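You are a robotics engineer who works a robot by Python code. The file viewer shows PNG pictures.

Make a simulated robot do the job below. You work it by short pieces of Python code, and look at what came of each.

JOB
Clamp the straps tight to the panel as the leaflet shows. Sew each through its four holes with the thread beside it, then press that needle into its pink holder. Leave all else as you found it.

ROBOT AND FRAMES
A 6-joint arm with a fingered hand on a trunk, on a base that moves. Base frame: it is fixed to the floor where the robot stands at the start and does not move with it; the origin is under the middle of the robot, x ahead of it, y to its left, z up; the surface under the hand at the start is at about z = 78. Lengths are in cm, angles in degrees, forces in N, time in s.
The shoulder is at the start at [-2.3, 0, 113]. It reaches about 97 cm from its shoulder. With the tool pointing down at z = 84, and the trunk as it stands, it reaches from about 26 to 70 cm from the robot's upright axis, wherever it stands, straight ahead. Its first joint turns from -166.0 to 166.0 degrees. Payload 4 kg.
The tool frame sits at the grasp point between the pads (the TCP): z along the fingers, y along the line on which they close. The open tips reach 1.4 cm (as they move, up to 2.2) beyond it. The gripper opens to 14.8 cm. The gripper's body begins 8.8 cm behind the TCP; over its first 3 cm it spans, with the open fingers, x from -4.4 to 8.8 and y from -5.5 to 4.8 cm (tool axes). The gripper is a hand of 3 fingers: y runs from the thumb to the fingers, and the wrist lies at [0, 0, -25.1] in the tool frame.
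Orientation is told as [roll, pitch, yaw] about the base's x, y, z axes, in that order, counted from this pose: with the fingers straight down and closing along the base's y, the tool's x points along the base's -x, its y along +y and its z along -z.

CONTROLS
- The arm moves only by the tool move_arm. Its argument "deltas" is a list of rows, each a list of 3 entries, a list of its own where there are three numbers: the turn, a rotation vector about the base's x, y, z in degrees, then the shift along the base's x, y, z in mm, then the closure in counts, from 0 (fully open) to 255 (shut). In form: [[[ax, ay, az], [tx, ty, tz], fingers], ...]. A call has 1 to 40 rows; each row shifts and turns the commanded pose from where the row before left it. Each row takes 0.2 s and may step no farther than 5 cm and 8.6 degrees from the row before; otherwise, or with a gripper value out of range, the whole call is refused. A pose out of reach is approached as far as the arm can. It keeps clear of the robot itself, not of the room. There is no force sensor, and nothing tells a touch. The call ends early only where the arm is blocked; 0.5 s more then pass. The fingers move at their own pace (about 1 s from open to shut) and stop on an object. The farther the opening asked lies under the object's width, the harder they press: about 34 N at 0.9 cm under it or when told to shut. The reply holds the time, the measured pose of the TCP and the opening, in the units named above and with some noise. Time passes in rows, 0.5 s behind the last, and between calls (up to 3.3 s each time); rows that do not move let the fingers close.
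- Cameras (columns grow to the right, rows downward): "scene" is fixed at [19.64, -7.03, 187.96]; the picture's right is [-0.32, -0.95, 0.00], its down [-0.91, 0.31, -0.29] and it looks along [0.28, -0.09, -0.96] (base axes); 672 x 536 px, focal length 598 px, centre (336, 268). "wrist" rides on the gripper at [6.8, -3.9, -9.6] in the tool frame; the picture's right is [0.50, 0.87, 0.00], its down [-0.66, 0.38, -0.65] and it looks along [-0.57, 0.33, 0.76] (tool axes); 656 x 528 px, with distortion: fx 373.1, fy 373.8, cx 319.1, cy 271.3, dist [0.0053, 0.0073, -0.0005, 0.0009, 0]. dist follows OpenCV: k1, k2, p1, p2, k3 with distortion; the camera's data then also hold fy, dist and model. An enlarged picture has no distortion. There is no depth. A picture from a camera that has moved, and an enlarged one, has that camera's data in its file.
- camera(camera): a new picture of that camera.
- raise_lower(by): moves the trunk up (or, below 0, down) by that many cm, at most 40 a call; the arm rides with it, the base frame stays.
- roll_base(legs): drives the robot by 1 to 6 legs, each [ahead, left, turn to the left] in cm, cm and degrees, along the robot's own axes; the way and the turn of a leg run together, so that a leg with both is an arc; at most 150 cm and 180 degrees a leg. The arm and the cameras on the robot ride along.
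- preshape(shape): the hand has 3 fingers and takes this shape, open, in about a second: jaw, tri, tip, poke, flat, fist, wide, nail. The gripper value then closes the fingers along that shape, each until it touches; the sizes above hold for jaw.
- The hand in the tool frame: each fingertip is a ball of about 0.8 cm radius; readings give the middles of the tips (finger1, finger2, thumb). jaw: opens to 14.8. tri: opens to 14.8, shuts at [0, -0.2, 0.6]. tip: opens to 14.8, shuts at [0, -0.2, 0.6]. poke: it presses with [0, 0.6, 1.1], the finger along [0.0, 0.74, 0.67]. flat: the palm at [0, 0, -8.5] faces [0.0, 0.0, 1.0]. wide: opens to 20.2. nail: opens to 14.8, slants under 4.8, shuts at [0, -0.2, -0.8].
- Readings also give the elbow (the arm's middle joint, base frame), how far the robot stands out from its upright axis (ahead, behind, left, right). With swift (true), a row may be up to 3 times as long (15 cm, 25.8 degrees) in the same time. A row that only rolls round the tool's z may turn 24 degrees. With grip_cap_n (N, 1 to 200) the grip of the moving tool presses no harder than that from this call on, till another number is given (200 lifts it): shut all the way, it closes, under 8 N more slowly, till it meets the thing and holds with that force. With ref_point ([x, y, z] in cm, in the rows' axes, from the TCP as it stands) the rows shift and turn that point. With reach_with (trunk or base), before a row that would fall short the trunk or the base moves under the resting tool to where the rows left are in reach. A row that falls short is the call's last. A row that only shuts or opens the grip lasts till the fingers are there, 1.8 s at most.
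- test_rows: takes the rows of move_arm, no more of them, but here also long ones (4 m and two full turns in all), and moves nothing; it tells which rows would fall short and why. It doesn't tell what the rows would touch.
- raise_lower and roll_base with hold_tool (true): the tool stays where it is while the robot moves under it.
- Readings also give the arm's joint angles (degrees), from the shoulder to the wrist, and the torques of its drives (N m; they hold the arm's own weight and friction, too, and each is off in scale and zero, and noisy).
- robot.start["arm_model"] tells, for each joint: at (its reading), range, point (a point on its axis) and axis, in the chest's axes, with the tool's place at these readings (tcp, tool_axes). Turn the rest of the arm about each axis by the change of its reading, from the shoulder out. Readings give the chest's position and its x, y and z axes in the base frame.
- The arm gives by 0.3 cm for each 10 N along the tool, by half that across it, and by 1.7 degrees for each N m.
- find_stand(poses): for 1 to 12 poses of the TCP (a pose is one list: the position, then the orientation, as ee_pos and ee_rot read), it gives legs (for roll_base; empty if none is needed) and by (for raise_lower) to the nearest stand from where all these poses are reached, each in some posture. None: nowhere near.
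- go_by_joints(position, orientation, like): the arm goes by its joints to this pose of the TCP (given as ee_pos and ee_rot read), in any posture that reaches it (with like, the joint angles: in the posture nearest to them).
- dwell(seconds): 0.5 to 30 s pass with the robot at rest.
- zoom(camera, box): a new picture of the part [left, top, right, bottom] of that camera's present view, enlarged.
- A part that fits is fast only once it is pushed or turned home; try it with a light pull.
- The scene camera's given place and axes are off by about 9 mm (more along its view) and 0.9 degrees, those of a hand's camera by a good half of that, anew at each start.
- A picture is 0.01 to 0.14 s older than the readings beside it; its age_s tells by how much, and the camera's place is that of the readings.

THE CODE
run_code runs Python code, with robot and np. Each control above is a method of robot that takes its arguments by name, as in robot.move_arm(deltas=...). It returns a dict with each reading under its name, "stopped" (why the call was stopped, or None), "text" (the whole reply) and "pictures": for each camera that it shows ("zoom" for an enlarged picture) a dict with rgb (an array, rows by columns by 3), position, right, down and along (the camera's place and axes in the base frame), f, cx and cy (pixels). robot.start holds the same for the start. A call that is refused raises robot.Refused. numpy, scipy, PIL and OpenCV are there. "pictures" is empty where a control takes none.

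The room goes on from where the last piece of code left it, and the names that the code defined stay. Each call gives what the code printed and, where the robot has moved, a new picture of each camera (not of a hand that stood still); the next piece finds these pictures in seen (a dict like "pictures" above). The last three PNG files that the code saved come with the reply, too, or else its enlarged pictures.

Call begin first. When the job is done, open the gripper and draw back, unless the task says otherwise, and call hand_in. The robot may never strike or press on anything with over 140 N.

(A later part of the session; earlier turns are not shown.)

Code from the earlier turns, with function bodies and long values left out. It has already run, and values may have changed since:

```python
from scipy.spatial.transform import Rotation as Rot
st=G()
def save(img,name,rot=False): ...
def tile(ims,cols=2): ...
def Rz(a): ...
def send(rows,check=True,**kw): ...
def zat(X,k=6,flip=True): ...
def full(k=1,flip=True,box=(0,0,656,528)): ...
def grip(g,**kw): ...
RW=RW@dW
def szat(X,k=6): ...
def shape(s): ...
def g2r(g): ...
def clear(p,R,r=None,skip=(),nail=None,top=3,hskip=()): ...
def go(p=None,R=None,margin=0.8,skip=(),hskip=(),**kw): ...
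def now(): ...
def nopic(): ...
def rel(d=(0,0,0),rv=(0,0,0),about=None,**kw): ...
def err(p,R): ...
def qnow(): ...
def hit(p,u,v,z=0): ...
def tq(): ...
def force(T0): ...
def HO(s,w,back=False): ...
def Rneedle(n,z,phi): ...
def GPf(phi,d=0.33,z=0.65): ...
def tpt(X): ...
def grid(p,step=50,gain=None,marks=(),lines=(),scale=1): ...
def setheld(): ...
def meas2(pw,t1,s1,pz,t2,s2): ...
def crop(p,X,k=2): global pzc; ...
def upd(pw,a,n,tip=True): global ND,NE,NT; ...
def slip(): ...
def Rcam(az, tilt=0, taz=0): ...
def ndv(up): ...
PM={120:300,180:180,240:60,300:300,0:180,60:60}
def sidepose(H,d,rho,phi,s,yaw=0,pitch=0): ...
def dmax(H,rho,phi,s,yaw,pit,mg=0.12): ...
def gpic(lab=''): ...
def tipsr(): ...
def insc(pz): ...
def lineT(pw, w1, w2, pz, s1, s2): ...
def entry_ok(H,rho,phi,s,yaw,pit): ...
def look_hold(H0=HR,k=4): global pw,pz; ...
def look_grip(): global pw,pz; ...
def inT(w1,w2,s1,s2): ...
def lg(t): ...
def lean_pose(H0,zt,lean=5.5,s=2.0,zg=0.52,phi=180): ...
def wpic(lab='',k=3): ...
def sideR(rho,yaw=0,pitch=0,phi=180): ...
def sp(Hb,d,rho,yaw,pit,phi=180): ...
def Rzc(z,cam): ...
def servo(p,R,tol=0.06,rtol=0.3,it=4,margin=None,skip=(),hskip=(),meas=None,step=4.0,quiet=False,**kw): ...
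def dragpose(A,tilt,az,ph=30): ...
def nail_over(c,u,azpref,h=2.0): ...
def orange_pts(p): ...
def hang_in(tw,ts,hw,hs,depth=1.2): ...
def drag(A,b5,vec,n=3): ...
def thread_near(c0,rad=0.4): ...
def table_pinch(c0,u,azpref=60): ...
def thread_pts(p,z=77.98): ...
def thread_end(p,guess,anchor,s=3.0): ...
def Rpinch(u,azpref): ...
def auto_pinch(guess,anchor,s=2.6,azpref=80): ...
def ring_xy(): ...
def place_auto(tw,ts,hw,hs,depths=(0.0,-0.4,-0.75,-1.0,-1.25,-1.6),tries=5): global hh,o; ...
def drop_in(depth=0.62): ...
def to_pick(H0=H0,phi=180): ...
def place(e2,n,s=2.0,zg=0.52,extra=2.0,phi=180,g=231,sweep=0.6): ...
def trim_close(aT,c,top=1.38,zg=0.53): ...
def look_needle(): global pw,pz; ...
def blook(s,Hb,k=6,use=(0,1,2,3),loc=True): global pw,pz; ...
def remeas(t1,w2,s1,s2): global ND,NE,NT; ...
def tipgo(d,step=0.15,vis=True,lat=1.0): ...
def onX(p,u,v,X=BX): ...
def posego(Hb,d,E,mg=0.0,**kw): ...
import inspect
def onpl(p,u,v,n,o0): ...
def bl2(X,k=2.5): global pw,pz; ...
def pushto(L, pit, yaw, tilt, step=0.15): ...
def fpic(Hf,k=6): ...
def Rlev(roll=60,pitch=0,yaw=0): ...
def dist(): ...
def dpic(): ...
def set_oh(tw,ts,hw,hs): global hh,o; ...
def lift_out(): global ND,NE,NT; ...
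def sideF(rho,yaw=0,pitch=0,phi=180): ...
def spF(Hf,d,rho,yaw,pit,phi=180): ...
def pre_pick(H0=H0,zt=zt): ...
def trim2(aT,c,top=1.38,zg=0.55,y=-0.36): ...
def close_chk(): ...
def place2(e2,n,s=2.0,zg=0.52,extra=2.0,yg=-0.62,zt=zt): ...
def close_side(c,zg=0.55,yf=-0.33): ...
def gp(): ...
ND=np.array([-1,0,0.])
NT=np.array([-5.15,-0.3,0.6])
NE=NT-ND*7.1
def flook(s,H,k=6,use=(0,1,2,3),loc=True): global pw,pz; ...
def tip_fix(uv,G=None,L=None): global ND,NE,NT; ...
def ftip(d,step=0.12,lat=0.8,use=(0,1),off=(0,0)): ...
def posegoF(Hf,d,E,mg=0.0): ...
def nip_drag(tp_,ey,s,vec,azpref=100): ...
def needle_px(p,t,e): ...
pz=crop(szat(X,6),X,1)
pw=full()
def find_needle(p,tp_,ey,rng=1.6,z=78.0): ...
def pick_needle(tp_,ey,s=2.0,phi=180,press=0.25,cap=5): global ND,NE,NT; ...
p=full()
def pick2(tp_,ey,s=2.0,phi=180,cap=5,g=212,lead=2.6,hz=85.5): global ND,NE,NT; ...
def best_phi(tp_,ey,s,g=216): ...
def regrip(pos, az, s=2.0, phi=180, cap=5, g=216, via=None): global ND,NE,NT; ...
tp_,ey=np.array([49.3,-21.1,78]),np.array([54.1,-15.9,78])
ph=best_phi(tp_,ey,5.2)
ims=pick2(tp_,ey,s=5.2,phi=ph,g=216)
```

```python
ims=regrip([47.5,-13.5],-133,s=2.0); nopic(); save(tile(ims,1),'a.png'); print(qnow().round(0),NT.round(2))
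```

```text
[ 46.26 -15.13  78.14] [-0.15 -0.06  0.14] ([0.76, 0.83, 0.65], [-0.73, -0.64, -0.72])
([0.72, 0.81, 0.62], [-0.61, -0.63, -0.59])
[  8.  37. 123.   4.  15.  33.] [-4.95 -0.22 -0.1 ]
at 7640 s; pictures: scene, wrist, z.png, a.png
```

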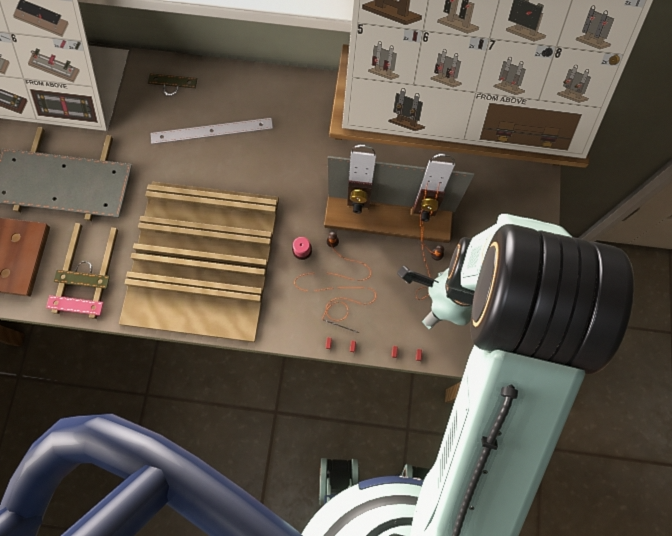

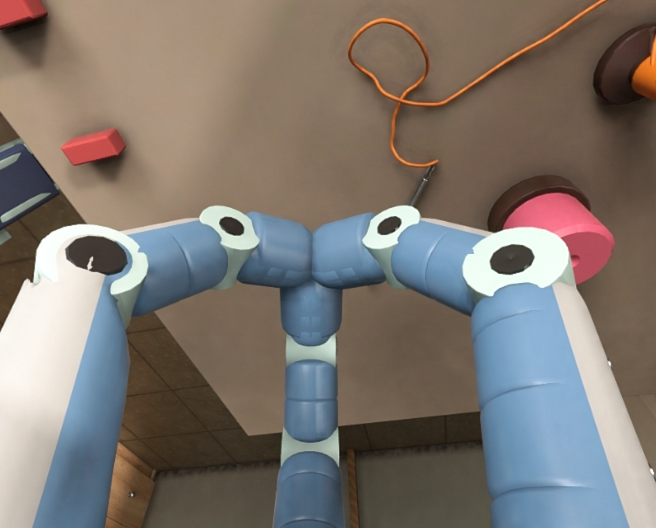

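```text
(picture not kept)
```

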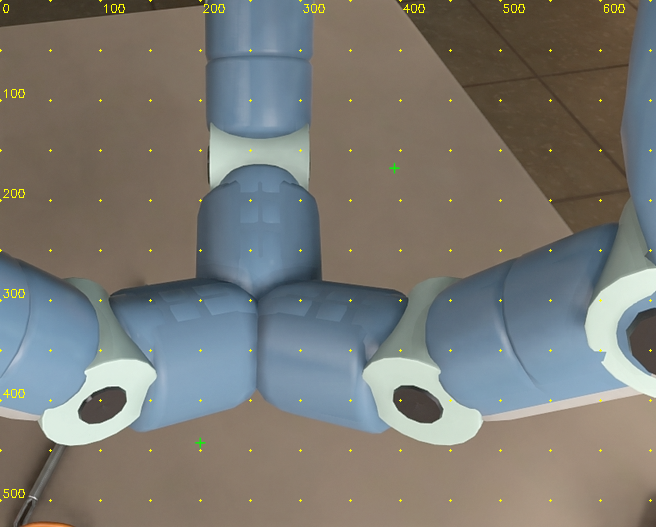

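```python
src=inspect.getsource(pick2).replace("[0,0,-3.2],g]]*3","[0,0,-3.6],g]]*3"); 
import linecache
def redef(src,name):
    linecache.cache[name]=(len(src),None,src.splitlines(True),name); exec(compile(src,name,'exec'),globals())
redef(src,'pick2_v2')
st.held=None; now(); p=full(); ey=hit(p,655-437,527-160,78.0); tp_=hit(p,655-372,527-290,78.0); print(ey.round(1),tp_.round(1)); u=(tp_-ey)/np.linalg.norm(tp_-ey); tp_=ey+u*7.1
rel([0,0,2.5],step=2); ims=pick2(tp_,ey,s=2.0,phi=180,g=218); nopic(); save(tile(ims,2),'a.png'); print(qnow().round(0))
```

```text
[ 51.4 -15.3  78. ] [ 47.8 -21.9  78. ]
needle tip [ 49.25 -21.59  78.  ] eye [ 53.58 -15.96  78.  ] score 11.5
needle tip [ 49.69 -22.04  78.  ] eye [ 53.57 -16.09  78.  ] score 20.7
v [ 0.092 -0.06   0.   ]
(-1.01, 'holdR', 'f1tip')
Traceback (most recent call last):
  File "code598", line 7, in <module>
    rel([0,0,2.5],step=2); ims=pick2(tp_,ey,s=2.0,phi=180,g=218); nopic(); save(tile(ims,2),'a.png'); print(qnow().round(0))
                               ~~~~~^^^^^^^^^^^^^^^^^^^^^^^^^^^^
AssertionError: [(-1.01, 'holdR', 'f1tip'), (0.66, 'spoolR', 'f11'), (2.49, 'jigbase', 'f11')]
at 7649 s; pictures: scene, wrist, 10763_zoom.png, 10769_zoom.png, 10774_zoom.png
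```

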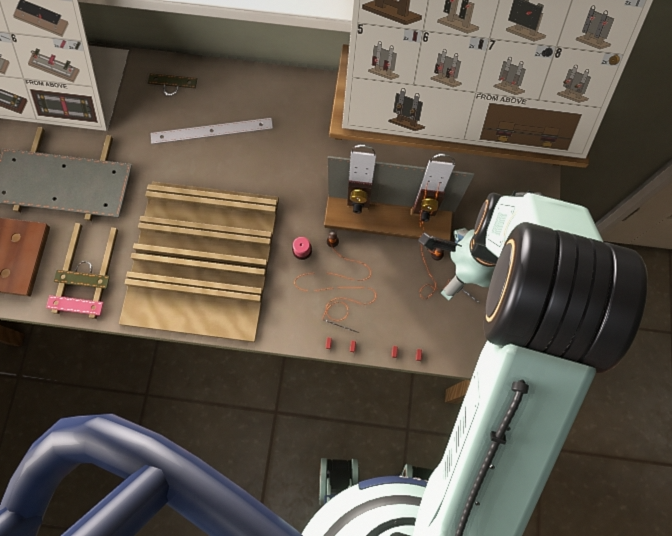

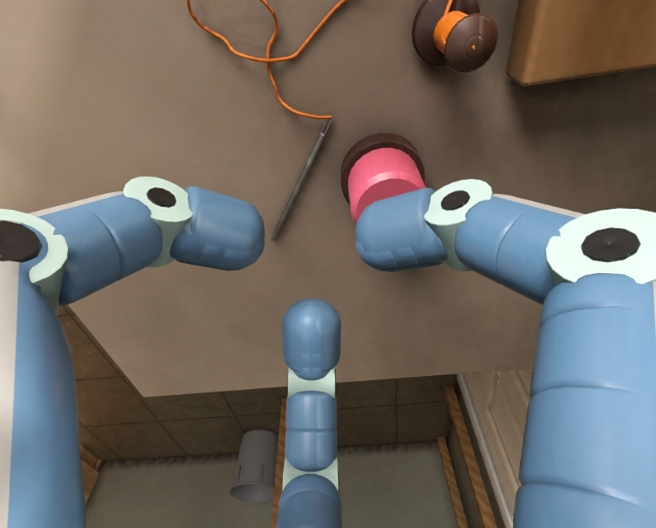

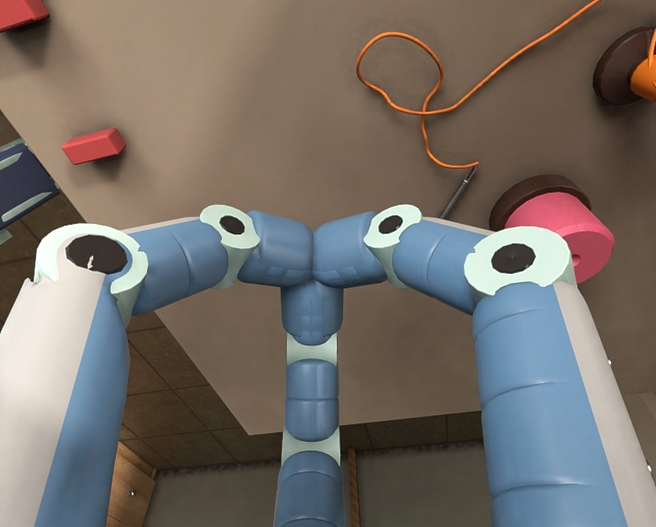

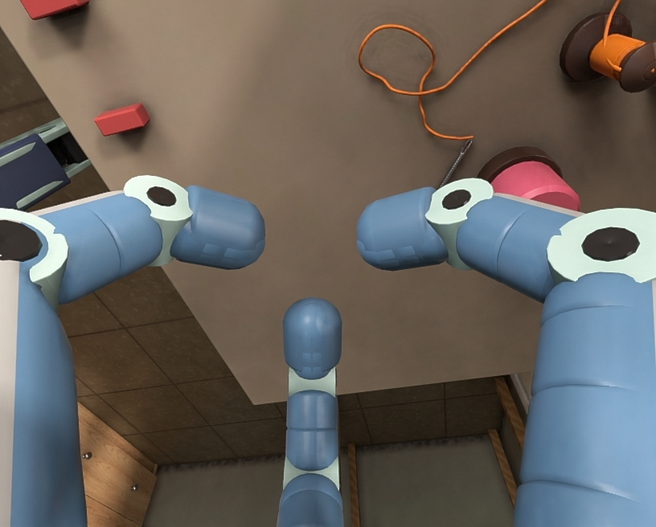

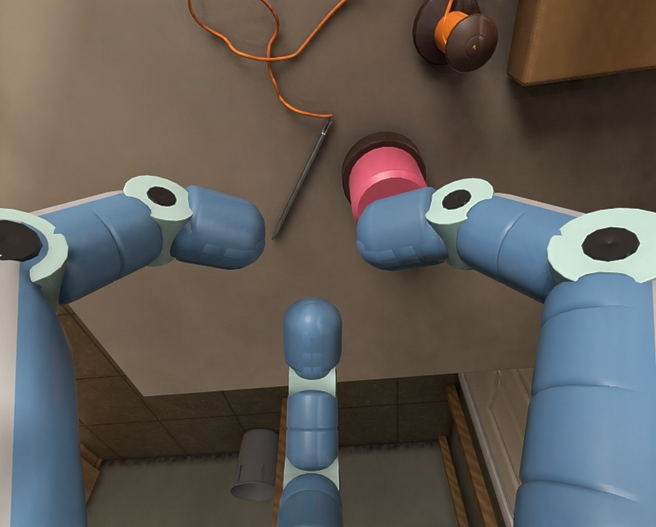

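```python
def lay(pos,az,lift=7):
    u=Rz(az)@np.array([1.,0,0]); ph0=np.degrees(np.arctan2(ND[1],ND[0])); R0_=Rneedle(u,[0,0,-1],ph0); P=np.r_[pos[:2],0]-R0_@NE; st.held=None
    go(np.r_[(P+u*(-1.5))[:2],82],R0_,quiet=True,margin=0.3,step=1.5,astep=6); go(np.r_[P[:2],78.7],R0_,quiet=True,margin=0.2,skip=('table',),step=0.8); now(); rel([0,0,78.2-st.tp[2]],step=0.3); now()
    e=tpt(NE); t=tpt(NT); grip(215); rel([0,0,lift],step=2); now(); e[2]=t[2]=78; return t,e
tp_,ey=np.array([49.7,-22.0,78]),np.array([53.7,-16.1,78])
ims=pick2(tp_,ey,s=5.2,phi=120,g=216); tp_,ey=lay([49.5,-13.5],168); ims=ims[1:]+pick2(tp_,ey,s=2.0,phi=180,g=216); nopic(); save(tile(ims,2),'a.png'); print(qnow().round(0))
```

```text
needle tip [ 49.71 -21.99  78.  ] eye [ 53.55 -16.02  78.  ] score 19.1
needle tip [ 49.68 -22.09  78.  ] eye [ 53.52 -16.11  78.  ] score 24.3
v [ 0.005 -0.003  0.   ]
(0.55, 'holdR', 'f1tip')
[ 50.45 -20.44  78.03] [-0.09 -0.06  0.03] ([0.96, 0.86, 0.75], [-0.9, -0.76, -0.83])
([0.77, 0.74, 0.82], [-0.86, -0.78, -0.76])
needle tip [ 44.01 -13.2   78.  ] eye [ 51.09 -12.68  78.  ] score 9.5
needle tip [ 43.37 -14.25  78.  ] eye [ 50.23 -12.4   78.  ] score 22.4
v [-0.008  0.029  0.   ]
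(1.74, 'holdR', 'f11')
[ 48.48 -13.12  78.09] [ 0.15 -0.06  0.09] ([0.68, 0.85, 0.98], [-0.8, -0.77, -0.81])
([0.56, 0.59, 0.98], [-0.8, -0.86, -0.81])
[  5.  38. 120.   2.  17.  70.]
at 7687 s; pictures: scene, wrist, z.png, a.png
```

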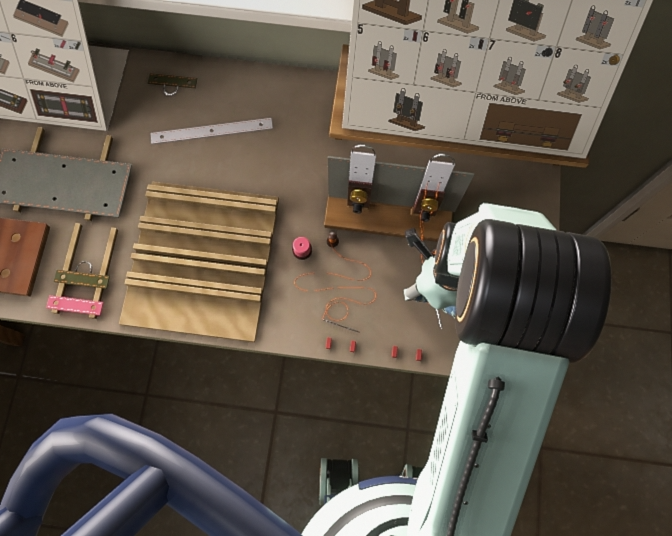

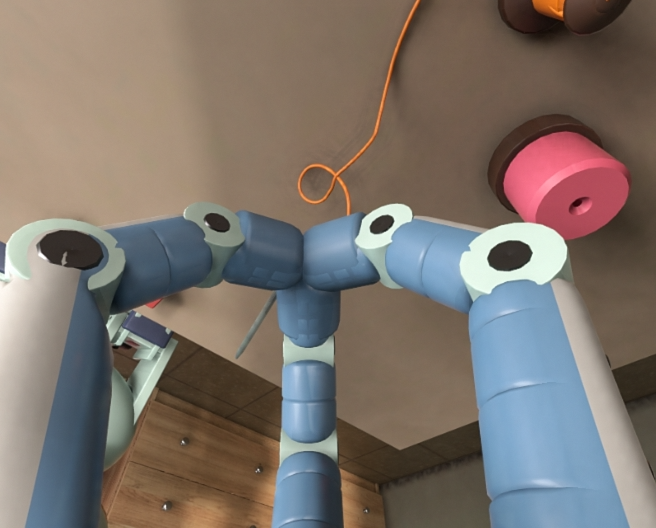

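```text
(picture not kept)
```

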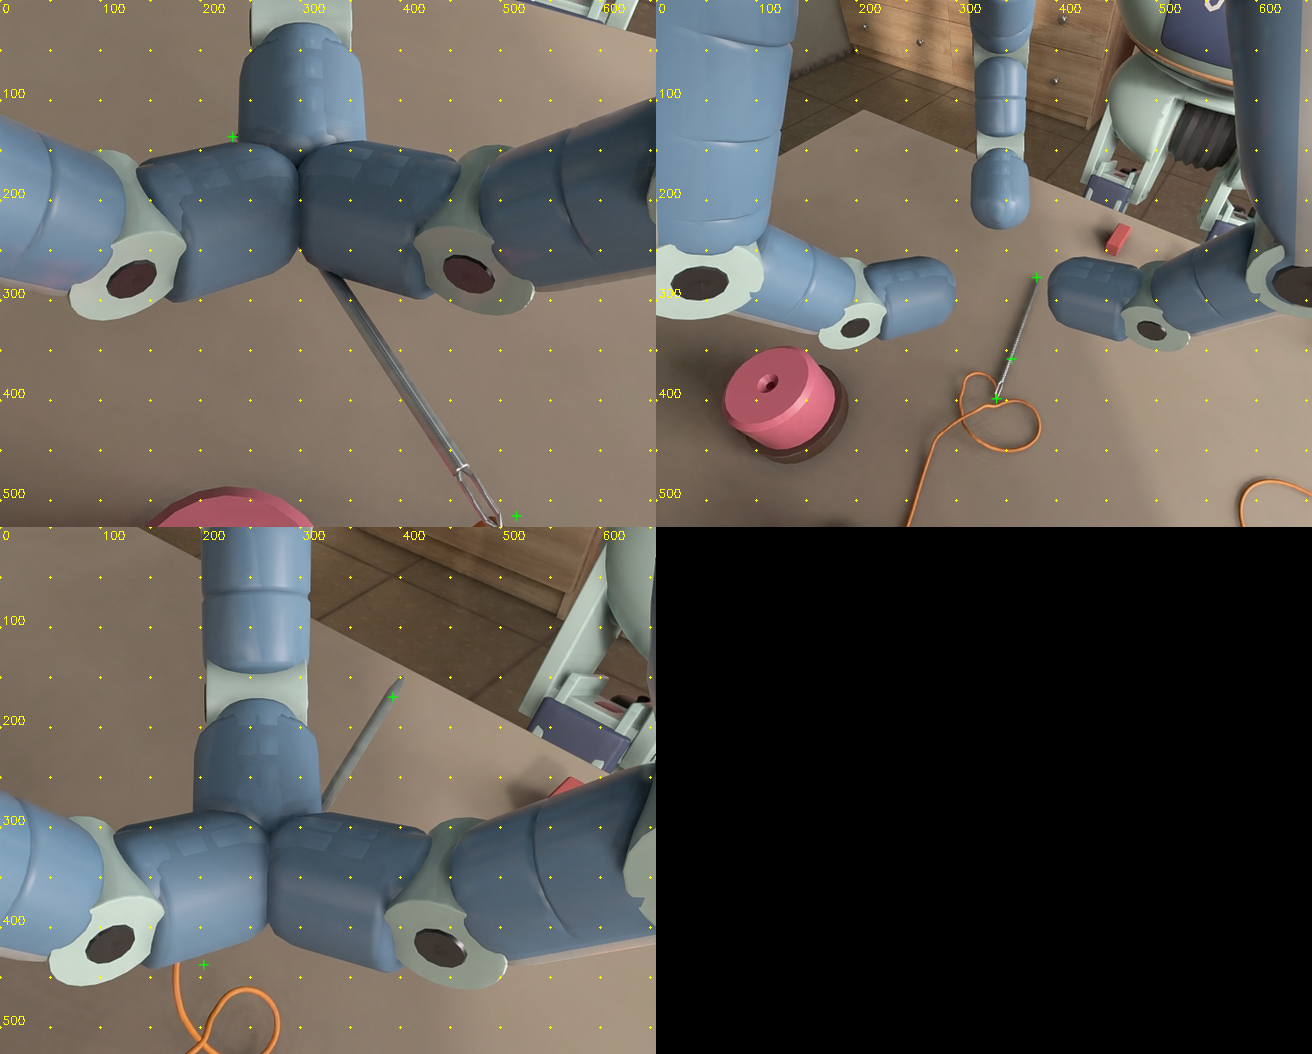

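```python
Hf=HO('R','UI')
for rho in (-15,0,15,35,60,85): print(rho,[clear(*spF(Hf,d,rho,yw,pit),r=0.8,top=1,hskip=('held',))[0] for d,yw,pit in ((1.0,0,3),(1.75,0,10),(1.75,-6,10))])
go([49,-14,98],quiet=True,step=1.5); go([50,-12,100],Rneedle([0,-1,0],[0,0,-1],180),quiet=True,step=1.5,astep=6)
p_,R_=spF(Hf,-3,20,0,3); go(p_,R_,quiet=True,step=1.5,astep=6); now(); print(tipsr(),qnow().round(0))
def look_n(k=4):
    global pw,pz
    X=tpt(NT-ND*1.5); pw=zat(X,k); pz=crop(szat(X,6),X,2); mk=[tpt(NT),tpt(NE)]
    nopic(); save(tile([grid(pw,gain=1.3,marks=mk),grid(pz,gain=1.3,marks=mk)]),'a.png')
look_n()
```

```text
-15 [(0.29, 'PJ', 'f21'), (-0.11, 'PJ', 'f21'), (-0.3, 'PJ', 'f21')]
0 [(0.6, 'SR', 'f21'), (0.29, 'PJ', 'f21'), (0.1, 'PJ', 'f21')]
15 [(-0.43, 'SR', 'f20'), (-0.51, 'SR', 'f20'), (-0.59, 'SR', 'f20')]
35 [(-0.8, 'SR', 'f21'), (-0.94, 'SR', 'f21'), (-0.93, 'SR', 'f21')]
60 [(-0.82, 'SR', 'f21'), (-1.03, 'SR', 'f21'), (-0.8, 'SR', 'f21')]
85 [(-0.28, 'SR', 'f21'), (-0.57, 'SR', 'f21'), (-0.35, 'SR', 'f21')]
([0.56, 0.59, 0.98], [-0.8, -0.86, -0.81]) [  10.   26.  107.   31.   46. -120.]
at 7701 s; pictures: scene, wrist, z.png, a.png
```

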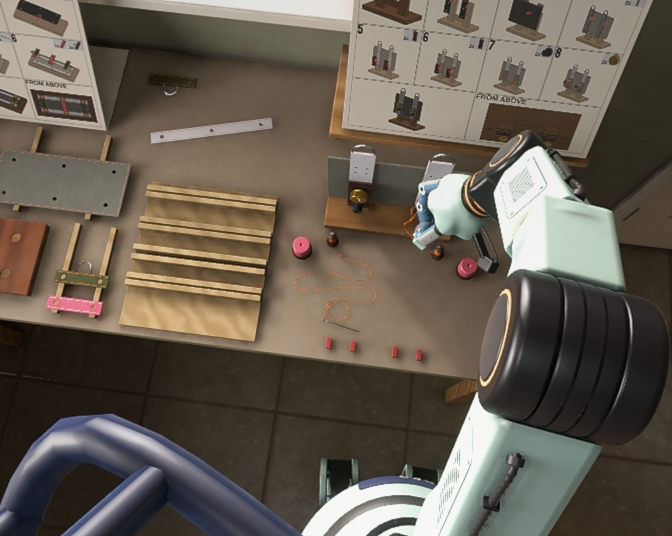

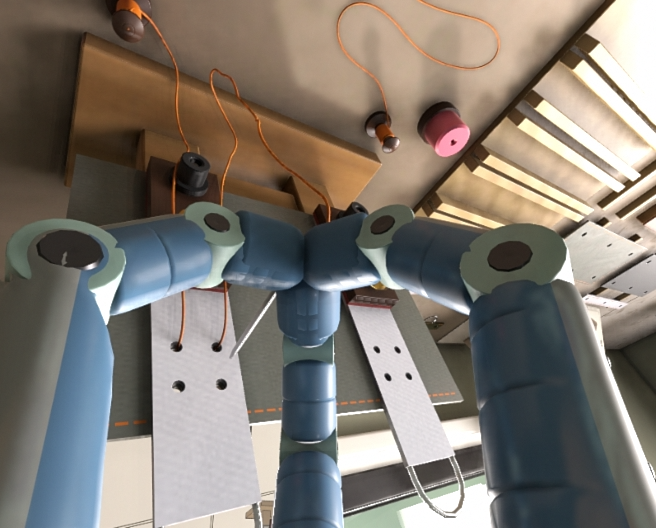

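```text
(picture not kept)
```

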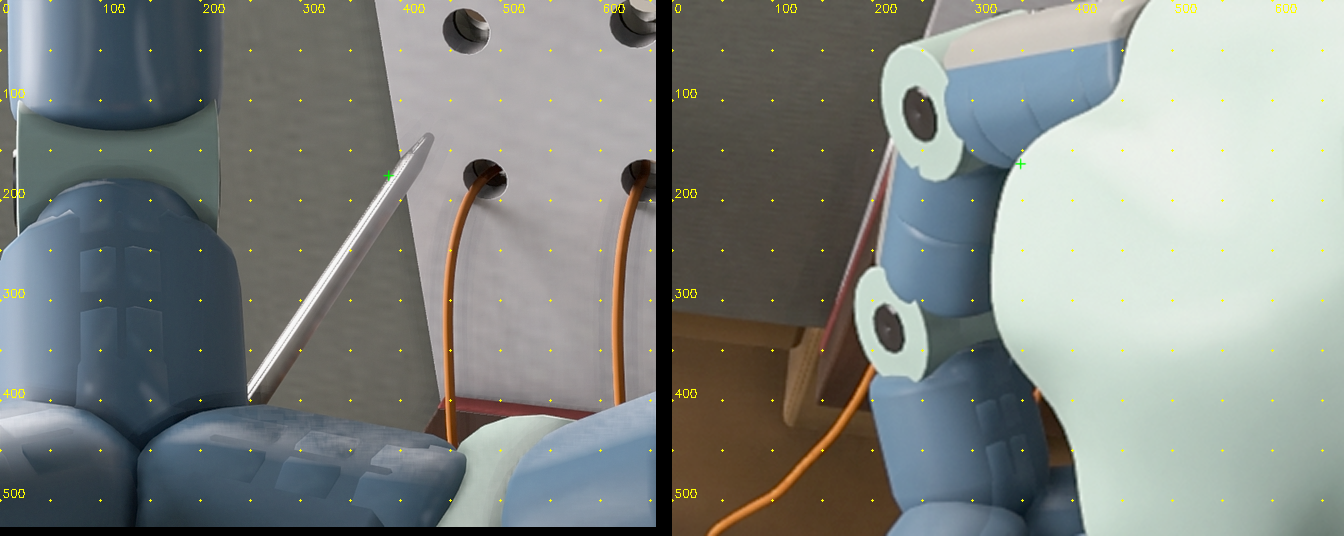

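```python
p_,R_=spF(Hf,-3.5,72,-6,0); go(p_,R_,quiet=True,step=1.5,astep=6); now(); print(tipsr(),qnow().round(0)); look_n()
```

```text
([0.56, 0.59, 0.96], [-0.8, -0.86, -0.89]) [  26.   46.  102.   68.   84. -155.]
at 7708 s; pictures: scene, wrist, z.png, a.png
```

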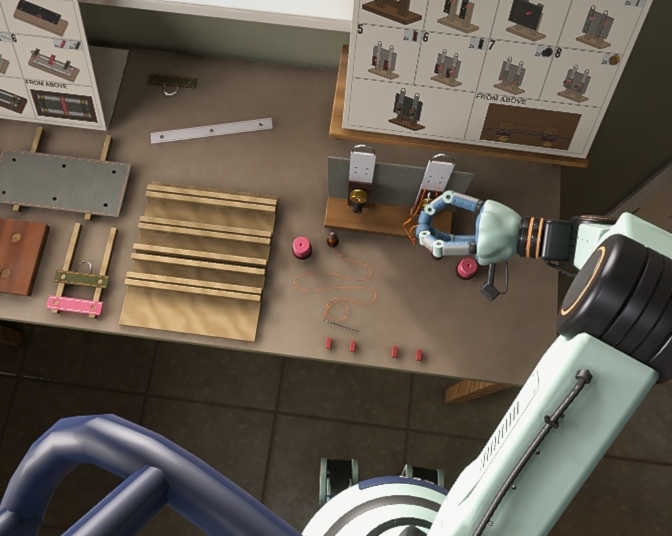

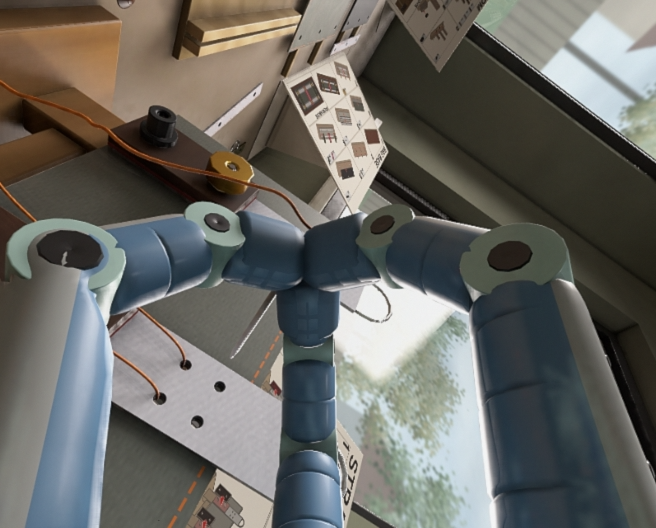

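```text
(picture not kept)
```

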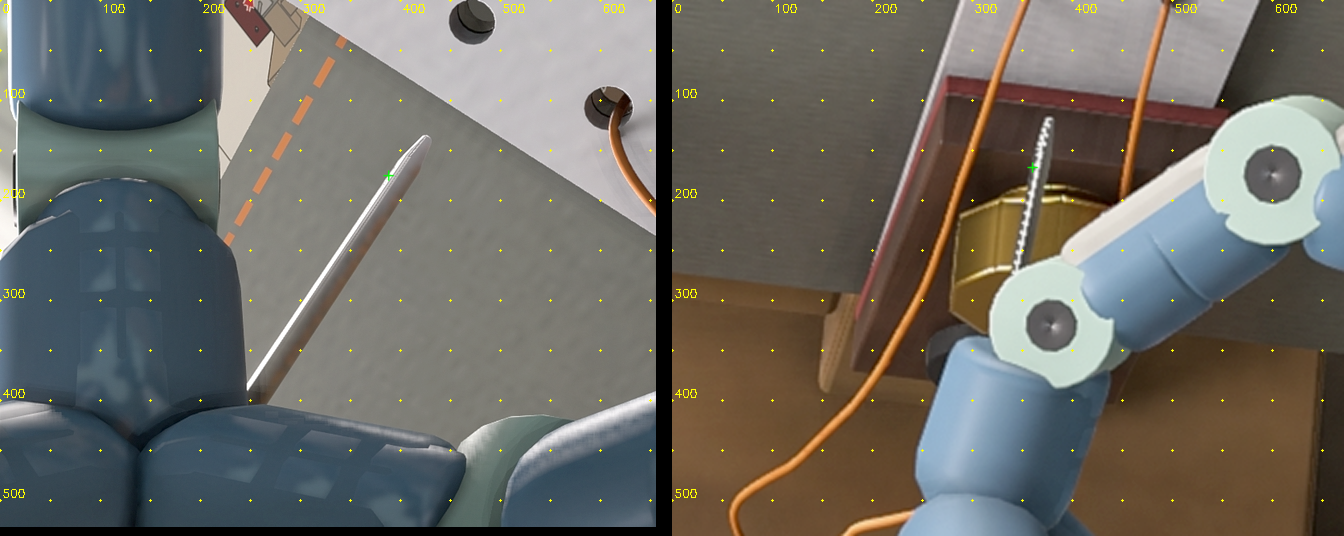

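```python
a,n=meas2(pw,(427,138),(256,397),pz,(377,118),(347,268)); upd(pw,a,n); print('at grip',(NT-ND*NT[0]/ND[0]).round(2))
for rho in (-8,-3,2): print(rho,[clear(*spF(Hf,d,rho,yw,pit),r=0.8,top=1,hskip=('held',))[0] for d,yw,pit in ((1.0,3,3),(1.75,3,6),(1.75,3,11))])
p_,R_=spF(Hf,-2.5,-2,3,3); go(p_,R_,quiet=True,step=1.5,astep=6); p_,R_=spF(Hf,-0.45,-2,3,3); servo(p_-[0.07,-0.08,0.1],R_,step=0.5,it=2,margin=0.2); print(tipsr()); flook('R',Hf)
```

```text
end [61.027 -8.358 98.936] [0.027, 0.027] dir [ 0.995 -0.094  0.016] | tool [-5.99 -0.33 -0.13] [-1.     0.02   0.007]
at grip [ 0.   -0.45 -0.18]
-8 [(1.17, 'PJ', 'f21'), (0.64, 'PJ', 'f21'), (0.78, 'PJ', 'f21')]
-3 [(1.28, 'SR', 'f21'), (0.78, 'PJ', 'f21'), (0.91, 'PJ', 'f21')]
2 [(1.01, 'SR', 'f21'), (0.74, 'SR', 'f21'), (0.89, 'SR', 'f21')]
servo 2 at [57.21 -8.17 98.73] err [-0.08 -0.03 -0.05] [-0.04  0.14  0.03] w 0.02
([0.56, 0.59, 0.96], [-0.8, -0.86, -0.89])
holeloc [ 0.027 -0.033  0.058] score 0.077 (-11, 4)
tip-hole [-0.41  0.04 -0.02]
at 7719 s; pictures: scene, wrist, z.png, a.png
```

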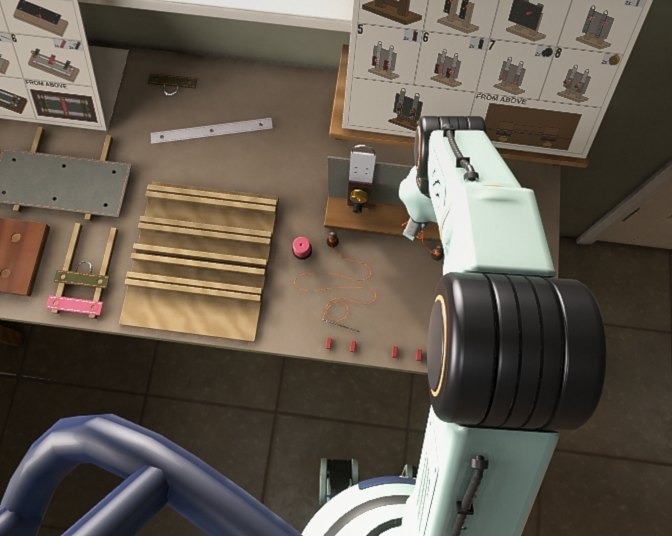

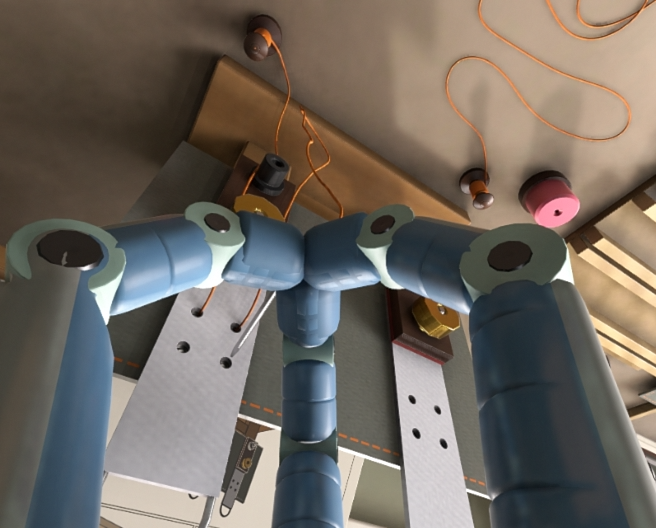

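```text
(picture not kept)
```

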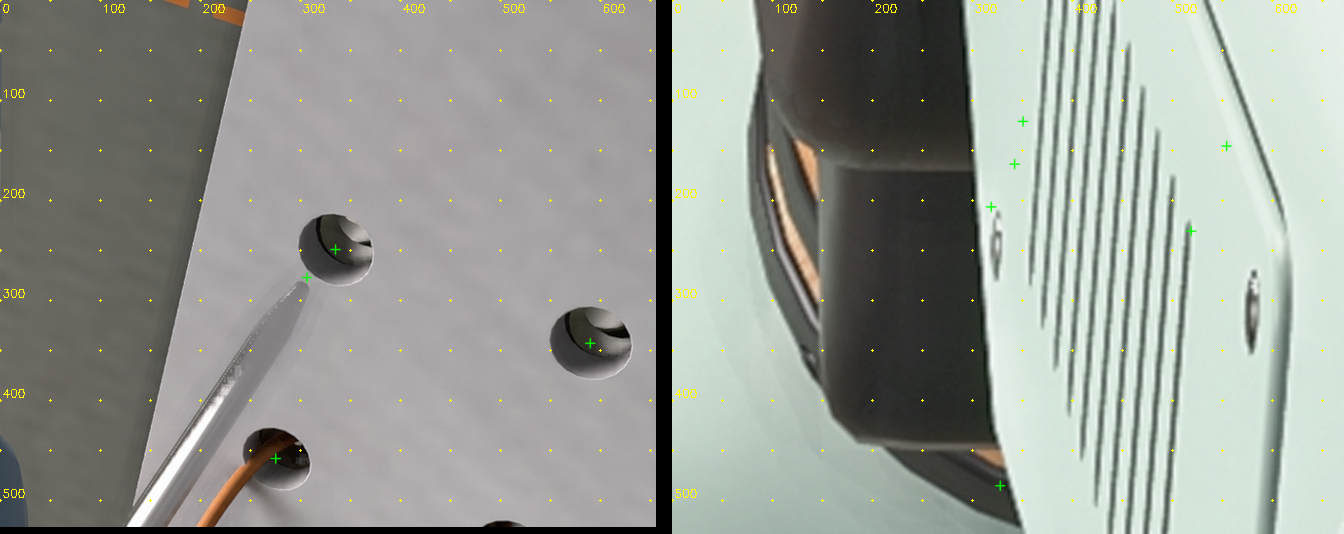

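```python
ims=[ftip(d,use=(0,1,2,3)) for d in (0.0,0.35,0.7,1.05,1.4,1.72)]; posegoF(Hf,1.75,(-2,3,7)); ims.append(ftip(1.75,use=(0,1,2,3))); posegoF(Hf,1.75,(-2,3,10)); ims.append(ftip(1.75,lat=0.5,use=(0,1,2,3))); nopic(); save(tile(ims,4),'a.png')
```

```text
d 0.0 [ 0.07 -0.01 -0.01] ([0.56, 0.59, 0.96], [-0.8, -0.86, -0.89])
d 0.35 [ 0.27  0.01 -0.1 ] ([0.56, 0.59, 0.96], [-0.8, -0.86, -0.89])
d 0.7 [0.75 0.1  0.09] ([0.56, 0.59, 0.96], [-0.8, -0.86, -0.89])
d 1.05 [ 1.19 -0.05 -0.02] ([0.56, 0.59, 0.96], [-0.8, -0.86, -0.89])
d 1.4 [ 1.24 -0.01  0.19] ([0.56, 0.59, 0.96], [-0.8, -0.86, -0.89])
d 1.72 [1.68 0.13 0.13] ([0.56, 0.59, 0.96], [-0.8, -0.86, -0.89])
(0.8, 'PJ', 'f21') [1.77 0.19 0.15] ([0.56, 0.59, 0.96], [-0.8, -0.86, -0.89])
d 1.75 [1.81 0.05 0.1 ] ([0.56, 0.59, 0.96], [-0.8, -0.86, -0.89])
(0.88, 'PJ', 'f21') [1.58 0.04 0.22] ([0.56, 0.59, 0.96], [-0.8, -0.86, -0.89])
d 1.75 [1.87 0.06 0.3 ] ([0.56, 0.59, 0.96], [-0.8, -0.86, -0.89])
at 7741 s; pictures: scene, wrist, z.png, a.png
```

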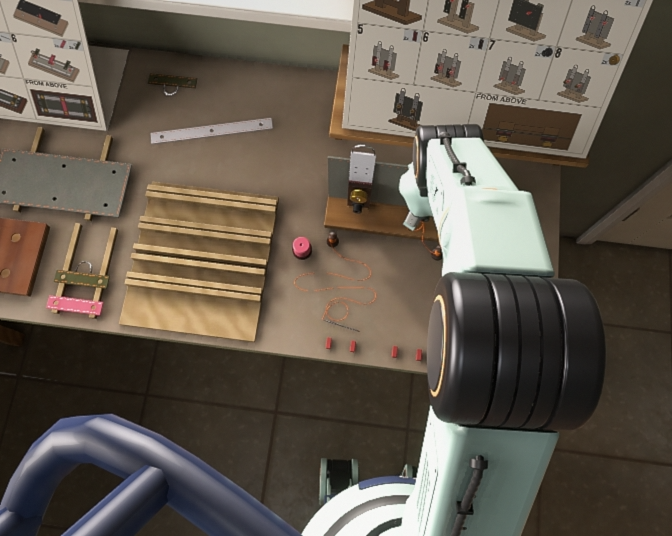

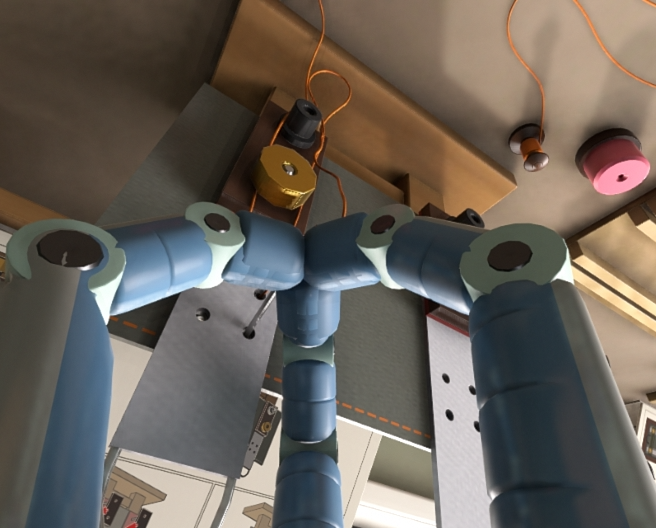

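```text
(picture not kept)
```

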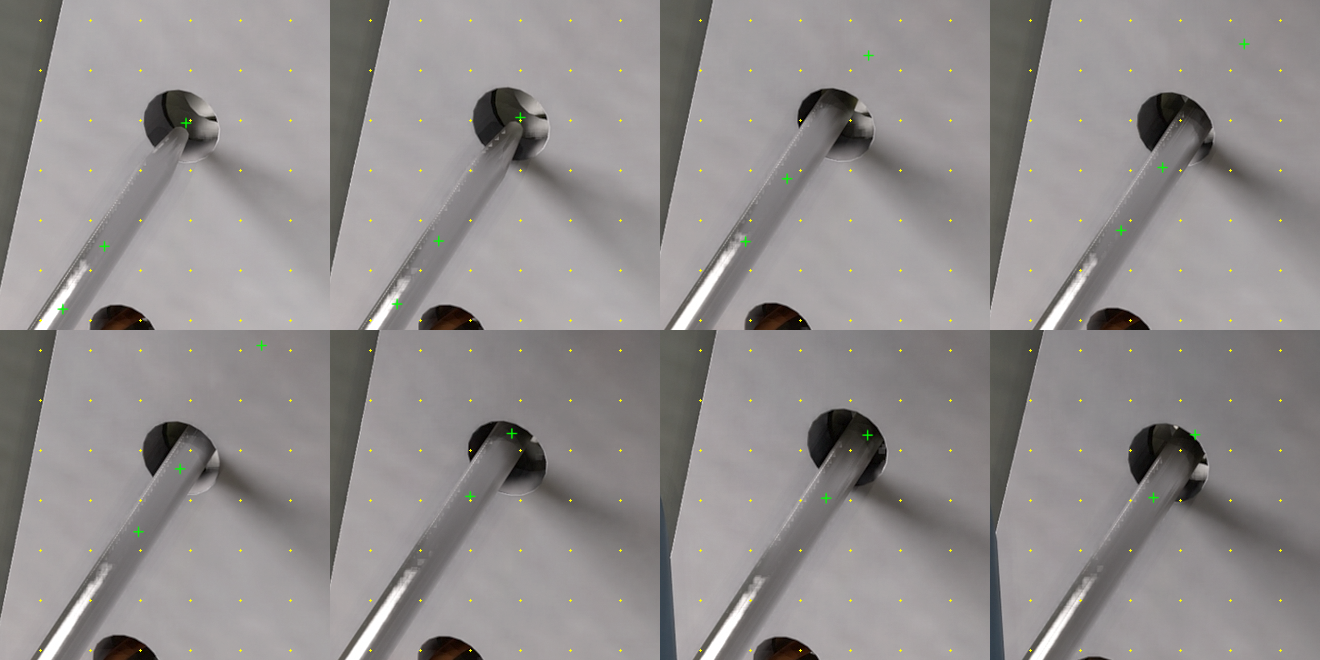

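```python
rel(st.tR@ND*(-0.08),step=0.08); grip(238,grip_cap_n=3); grip(222); st.held=None; now()
Eg=Hf+np.array([-5.3,-0.25,-1.7]); rel(-st.tR[:,2]*1.8+[-0.3,0,0],step=0.4); now(); v1=zat(Eg+[1.5,0,0.5],2.2); v1=dict(v1)
rel([-4,0,5],step=1.5); shape('jaw'); grip(222,grip_cap_n=5); go(Eg+[-0.2,0,3.4],Rcam(120,8,180),quiet=True,margin=0.2,step=1.5); now(); v2=zat(Eg+[1.5,0,0.5],2.2); print(qnow().round(0))
nopic(); save(tile([grid(v1,gain=1.3,marks=[Eg]),grid(v2,gain=1.3,marks=[Eg])]),'a.png')
```

```text
[ -0.  23. 106.  -0.  38.   2.]
at 7759 s; pictures: scene, wrist, z.png, a.png
```

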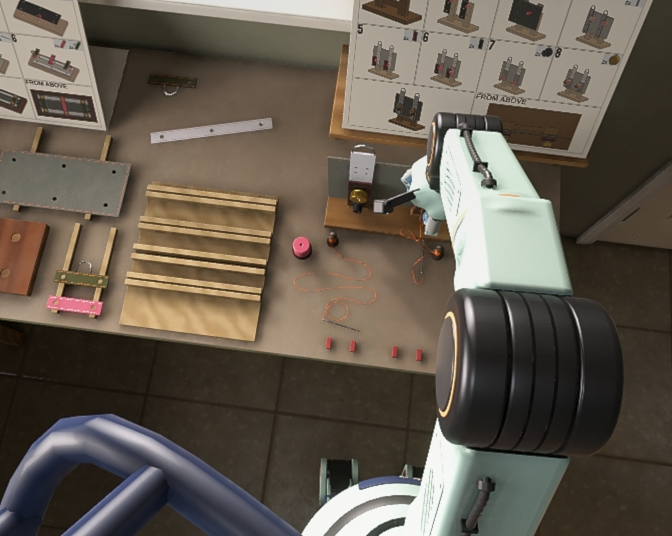

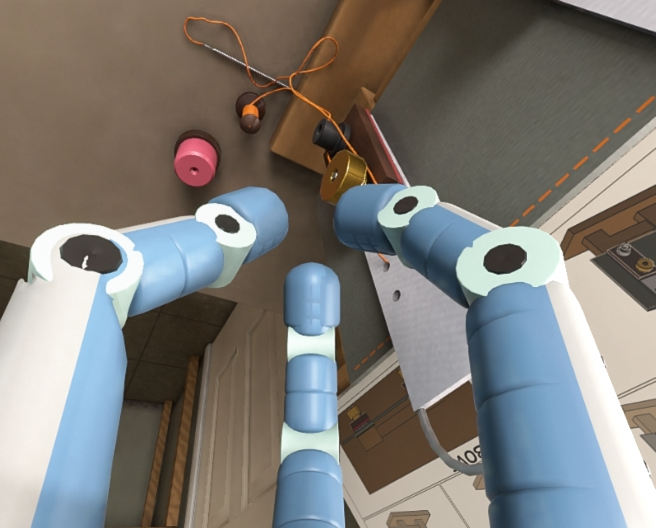

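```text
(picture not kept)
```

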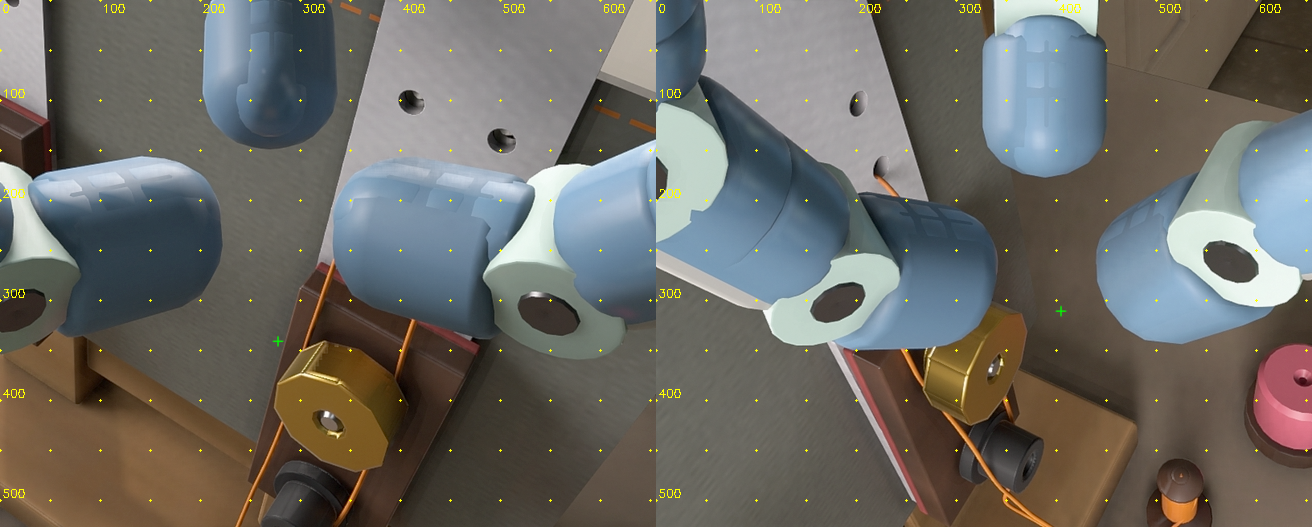

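```python
now(); p=full(); ey=hit(p,655-203,527-44,78.0); tp_=hit(p,655-288,527-85,78.0); print(ey.round(1),tp_.round(1))
go([53,-9,101],quiet=True); shape('nail'); grip(205,grip_cap_n=5); u=(tp_-ey)/np.linalg.norm(tp_-ey); tp_=ey+u*7.1
ND=Rz(210)@np.array([1.,0,0]); NT=ND*7.0+[0,0,-0.15]; NE=NT-ND*7.1
for hn in ('UI',):
  for rho in (-45,-25,0,25,45,70):
    print(hn,rho,[max((clear(*spF(HO('R',hn),d,rho,yw,pit,210),r=0.75,top=1)[0]+(yw,) for yw in (-8,0,8))) for d,pit in ((4.8,14),(5.2,14))])
for rho in (-25,0,25,45,70): print('back UO',rho,[max((clear(*sp(HO('R','UO',back=True),d,rho,yw,pit,210),r=0.75,top=1)[0]+(yw,) for yw in (-8,0,8))) for d,pit in ((-0.4,0),(4.8,14),(5.2,14))])
go(np.r_[(ey-u*2)[:2],87],Rneedle(u,[0,0,-1],210),quiet=True); now(); p=full(); tp_,ey=find_needle(p,tp_,ey); nopic(); save(grid(p,gain=1.3,marks=[tp_,ey]),'a.png'); print(qnow().round(0))
```

```text
[ 53.2 -10.9  78. ] [ 59.8 -10.5  78. ]
UI -45 [(-0.17, 'PJ', 'f21', 8), (-0.56, 'PJ', 'f21', 8)]
UI -25 [(-0.2, 'SR', 'th1', 8), (-0.58, 'SR', 'th1', 8)]
UI 0 [(0.11, 'SR', 'th1', 0), (-0.25, 'SR', 'th1', 0)]
UI 25 [(0.29, 'PJ', 'th1', -8), (-0.09, 'PJ', 'th1', -8)]
UI 45 [(-0.17, 'PJ', 'th1', -8), (-0.56, 'PJ', 'th1', -8)]
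UI 70 [(-0.86, 'PJ', 'th1', -8), (-0.91, 'SR', 'th2', 0)]
back UO -25 [(0.57, 'leaflet', 'f11', 8), (0.26, 'GR', 'th1', -8), (-0.12, 'GR', 'th1', -8)]
back UO 0 [(0.45, 'leaflet', 'f11', 8), (0.17, 'GR', 'th1', 0), (-0.16, 'GR', 'th1', 0)]
back UO 25 [(0.38, 'leaflet', 'f11', -8), (0.35, 'GR', 'th2', 8), (0.02, 'SR', 'th1', 8)]
back UO 45 [(0.17, 'leaflet', 'f11', -8), (0.05, 'PJ', 'f21', 8), (-0.34, 'PJ', 'f21', 8)]
back UO 70 [(-0.33, 'leaflet', 'f11', -8), (-0.68, 'PJ', 'f21', 8), (-0.89, 'PJ', 'f21', 8)]
needle tip [ 58.61 -10.93  78.  ] eye [ 51.51 -11.08  78.  ] score 14.0
[   2.   35.  115.    1.   24. -124.]
at 7773 s; pictures: scene, wrist, z.png, a.png
```

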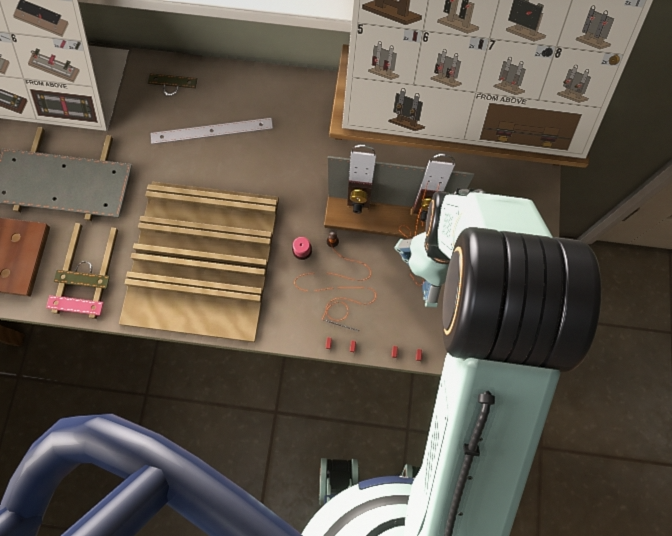

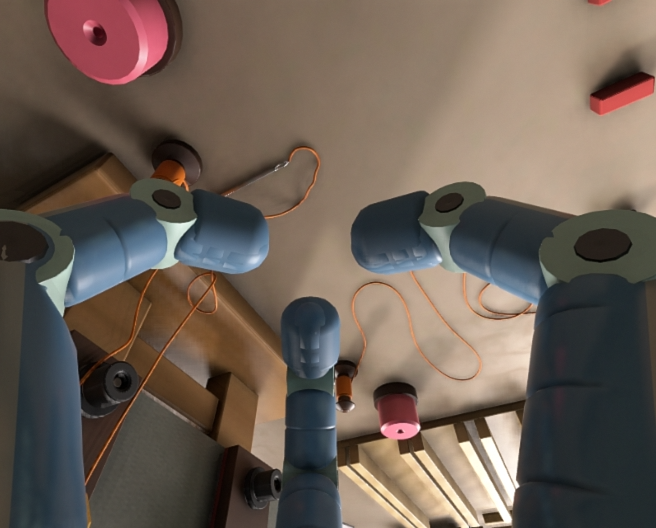

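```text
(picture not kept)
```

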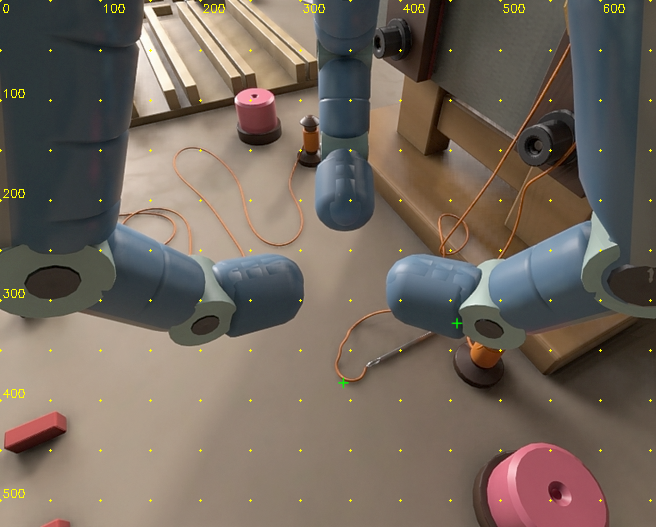

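```python
ey=hit(p,366,367,78.0); m_=hit(p,430,334,78.0); u=(m_-ey)/np.linalg.norm(m_-ey); print(ey.round(2),u.round(2))
def pick_rad(ey,u,s=0.35,phi=210,cap=5,g=226):
    global NT,ND,NE
    c=ey+u*s; R_=Rneedle(u,[0,0,-1],phi); tgt=np.r_[c[:2],78.0]; cl=clear(tgt,R_,r=g2r(g),skip=('table',)); assert cl[0][0]>0.0,cl
    grip(g,grip_cap_n=cap); go(tgt+[0,0,2.5],R_,quiet=True,margin=0.0,step=2); now(); d,rv_=err(tgt+[0,0,0.6],R_); rel(d,rv_,step=0.7); now(); d=tgt-st.tp; rel([d[0]*0.7,d[1]*0.7,-0.1],step=0.3); now(); a0=grid(zat(c,3),gain=1.3,marks=[ey,ey+u*1.5])
    T0=tq(); rel([0,0,78.02-st.tp[2]],step=0.2); rel([0,0,-0.28],step=0.14); now(); print((st.tp-tgt).round(2),force(T0).round(1))
    grip(255); robot.dwell(seconds=0.5); rel([0,0,1.6],step=0.4); rel([0,0,3],step=0.8); now(); print(tipsr())
    ND=Rz(phi)@np.array([1.,0,0]); NT=ND*7.0+[0,0,-0.15]; NE=NT-ND*7.1; setheld(); return [a0,grid(zat(tpt(NT-ND*3),1.6),gain=1.3,marks=[tpt(NT),tpt(NE)])]
ims=pick_rad(ey,u); nopic(); save(tile(ims,2),'a.png')
```

```text
[ 52.91 -10.91  78.  ] [1.   0.02 0.  ]
[-0.05 -0.03 -0.01] [1.5 0.4 4.8]
([0.54, 0.96, 0.61], [-0.78, -0.8, -0.74])
at 7790 s; pictures: scene, wrist, z.png, a.png
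```

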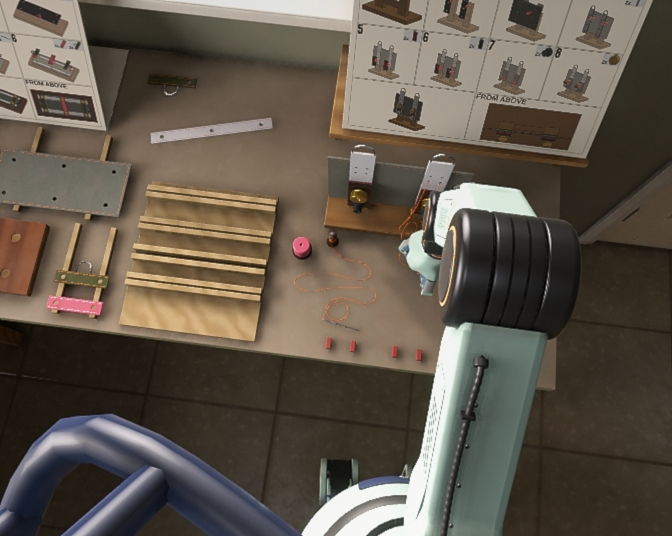

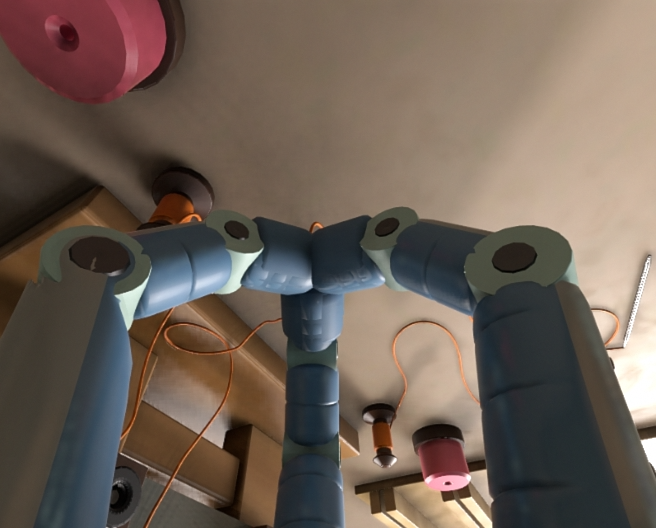

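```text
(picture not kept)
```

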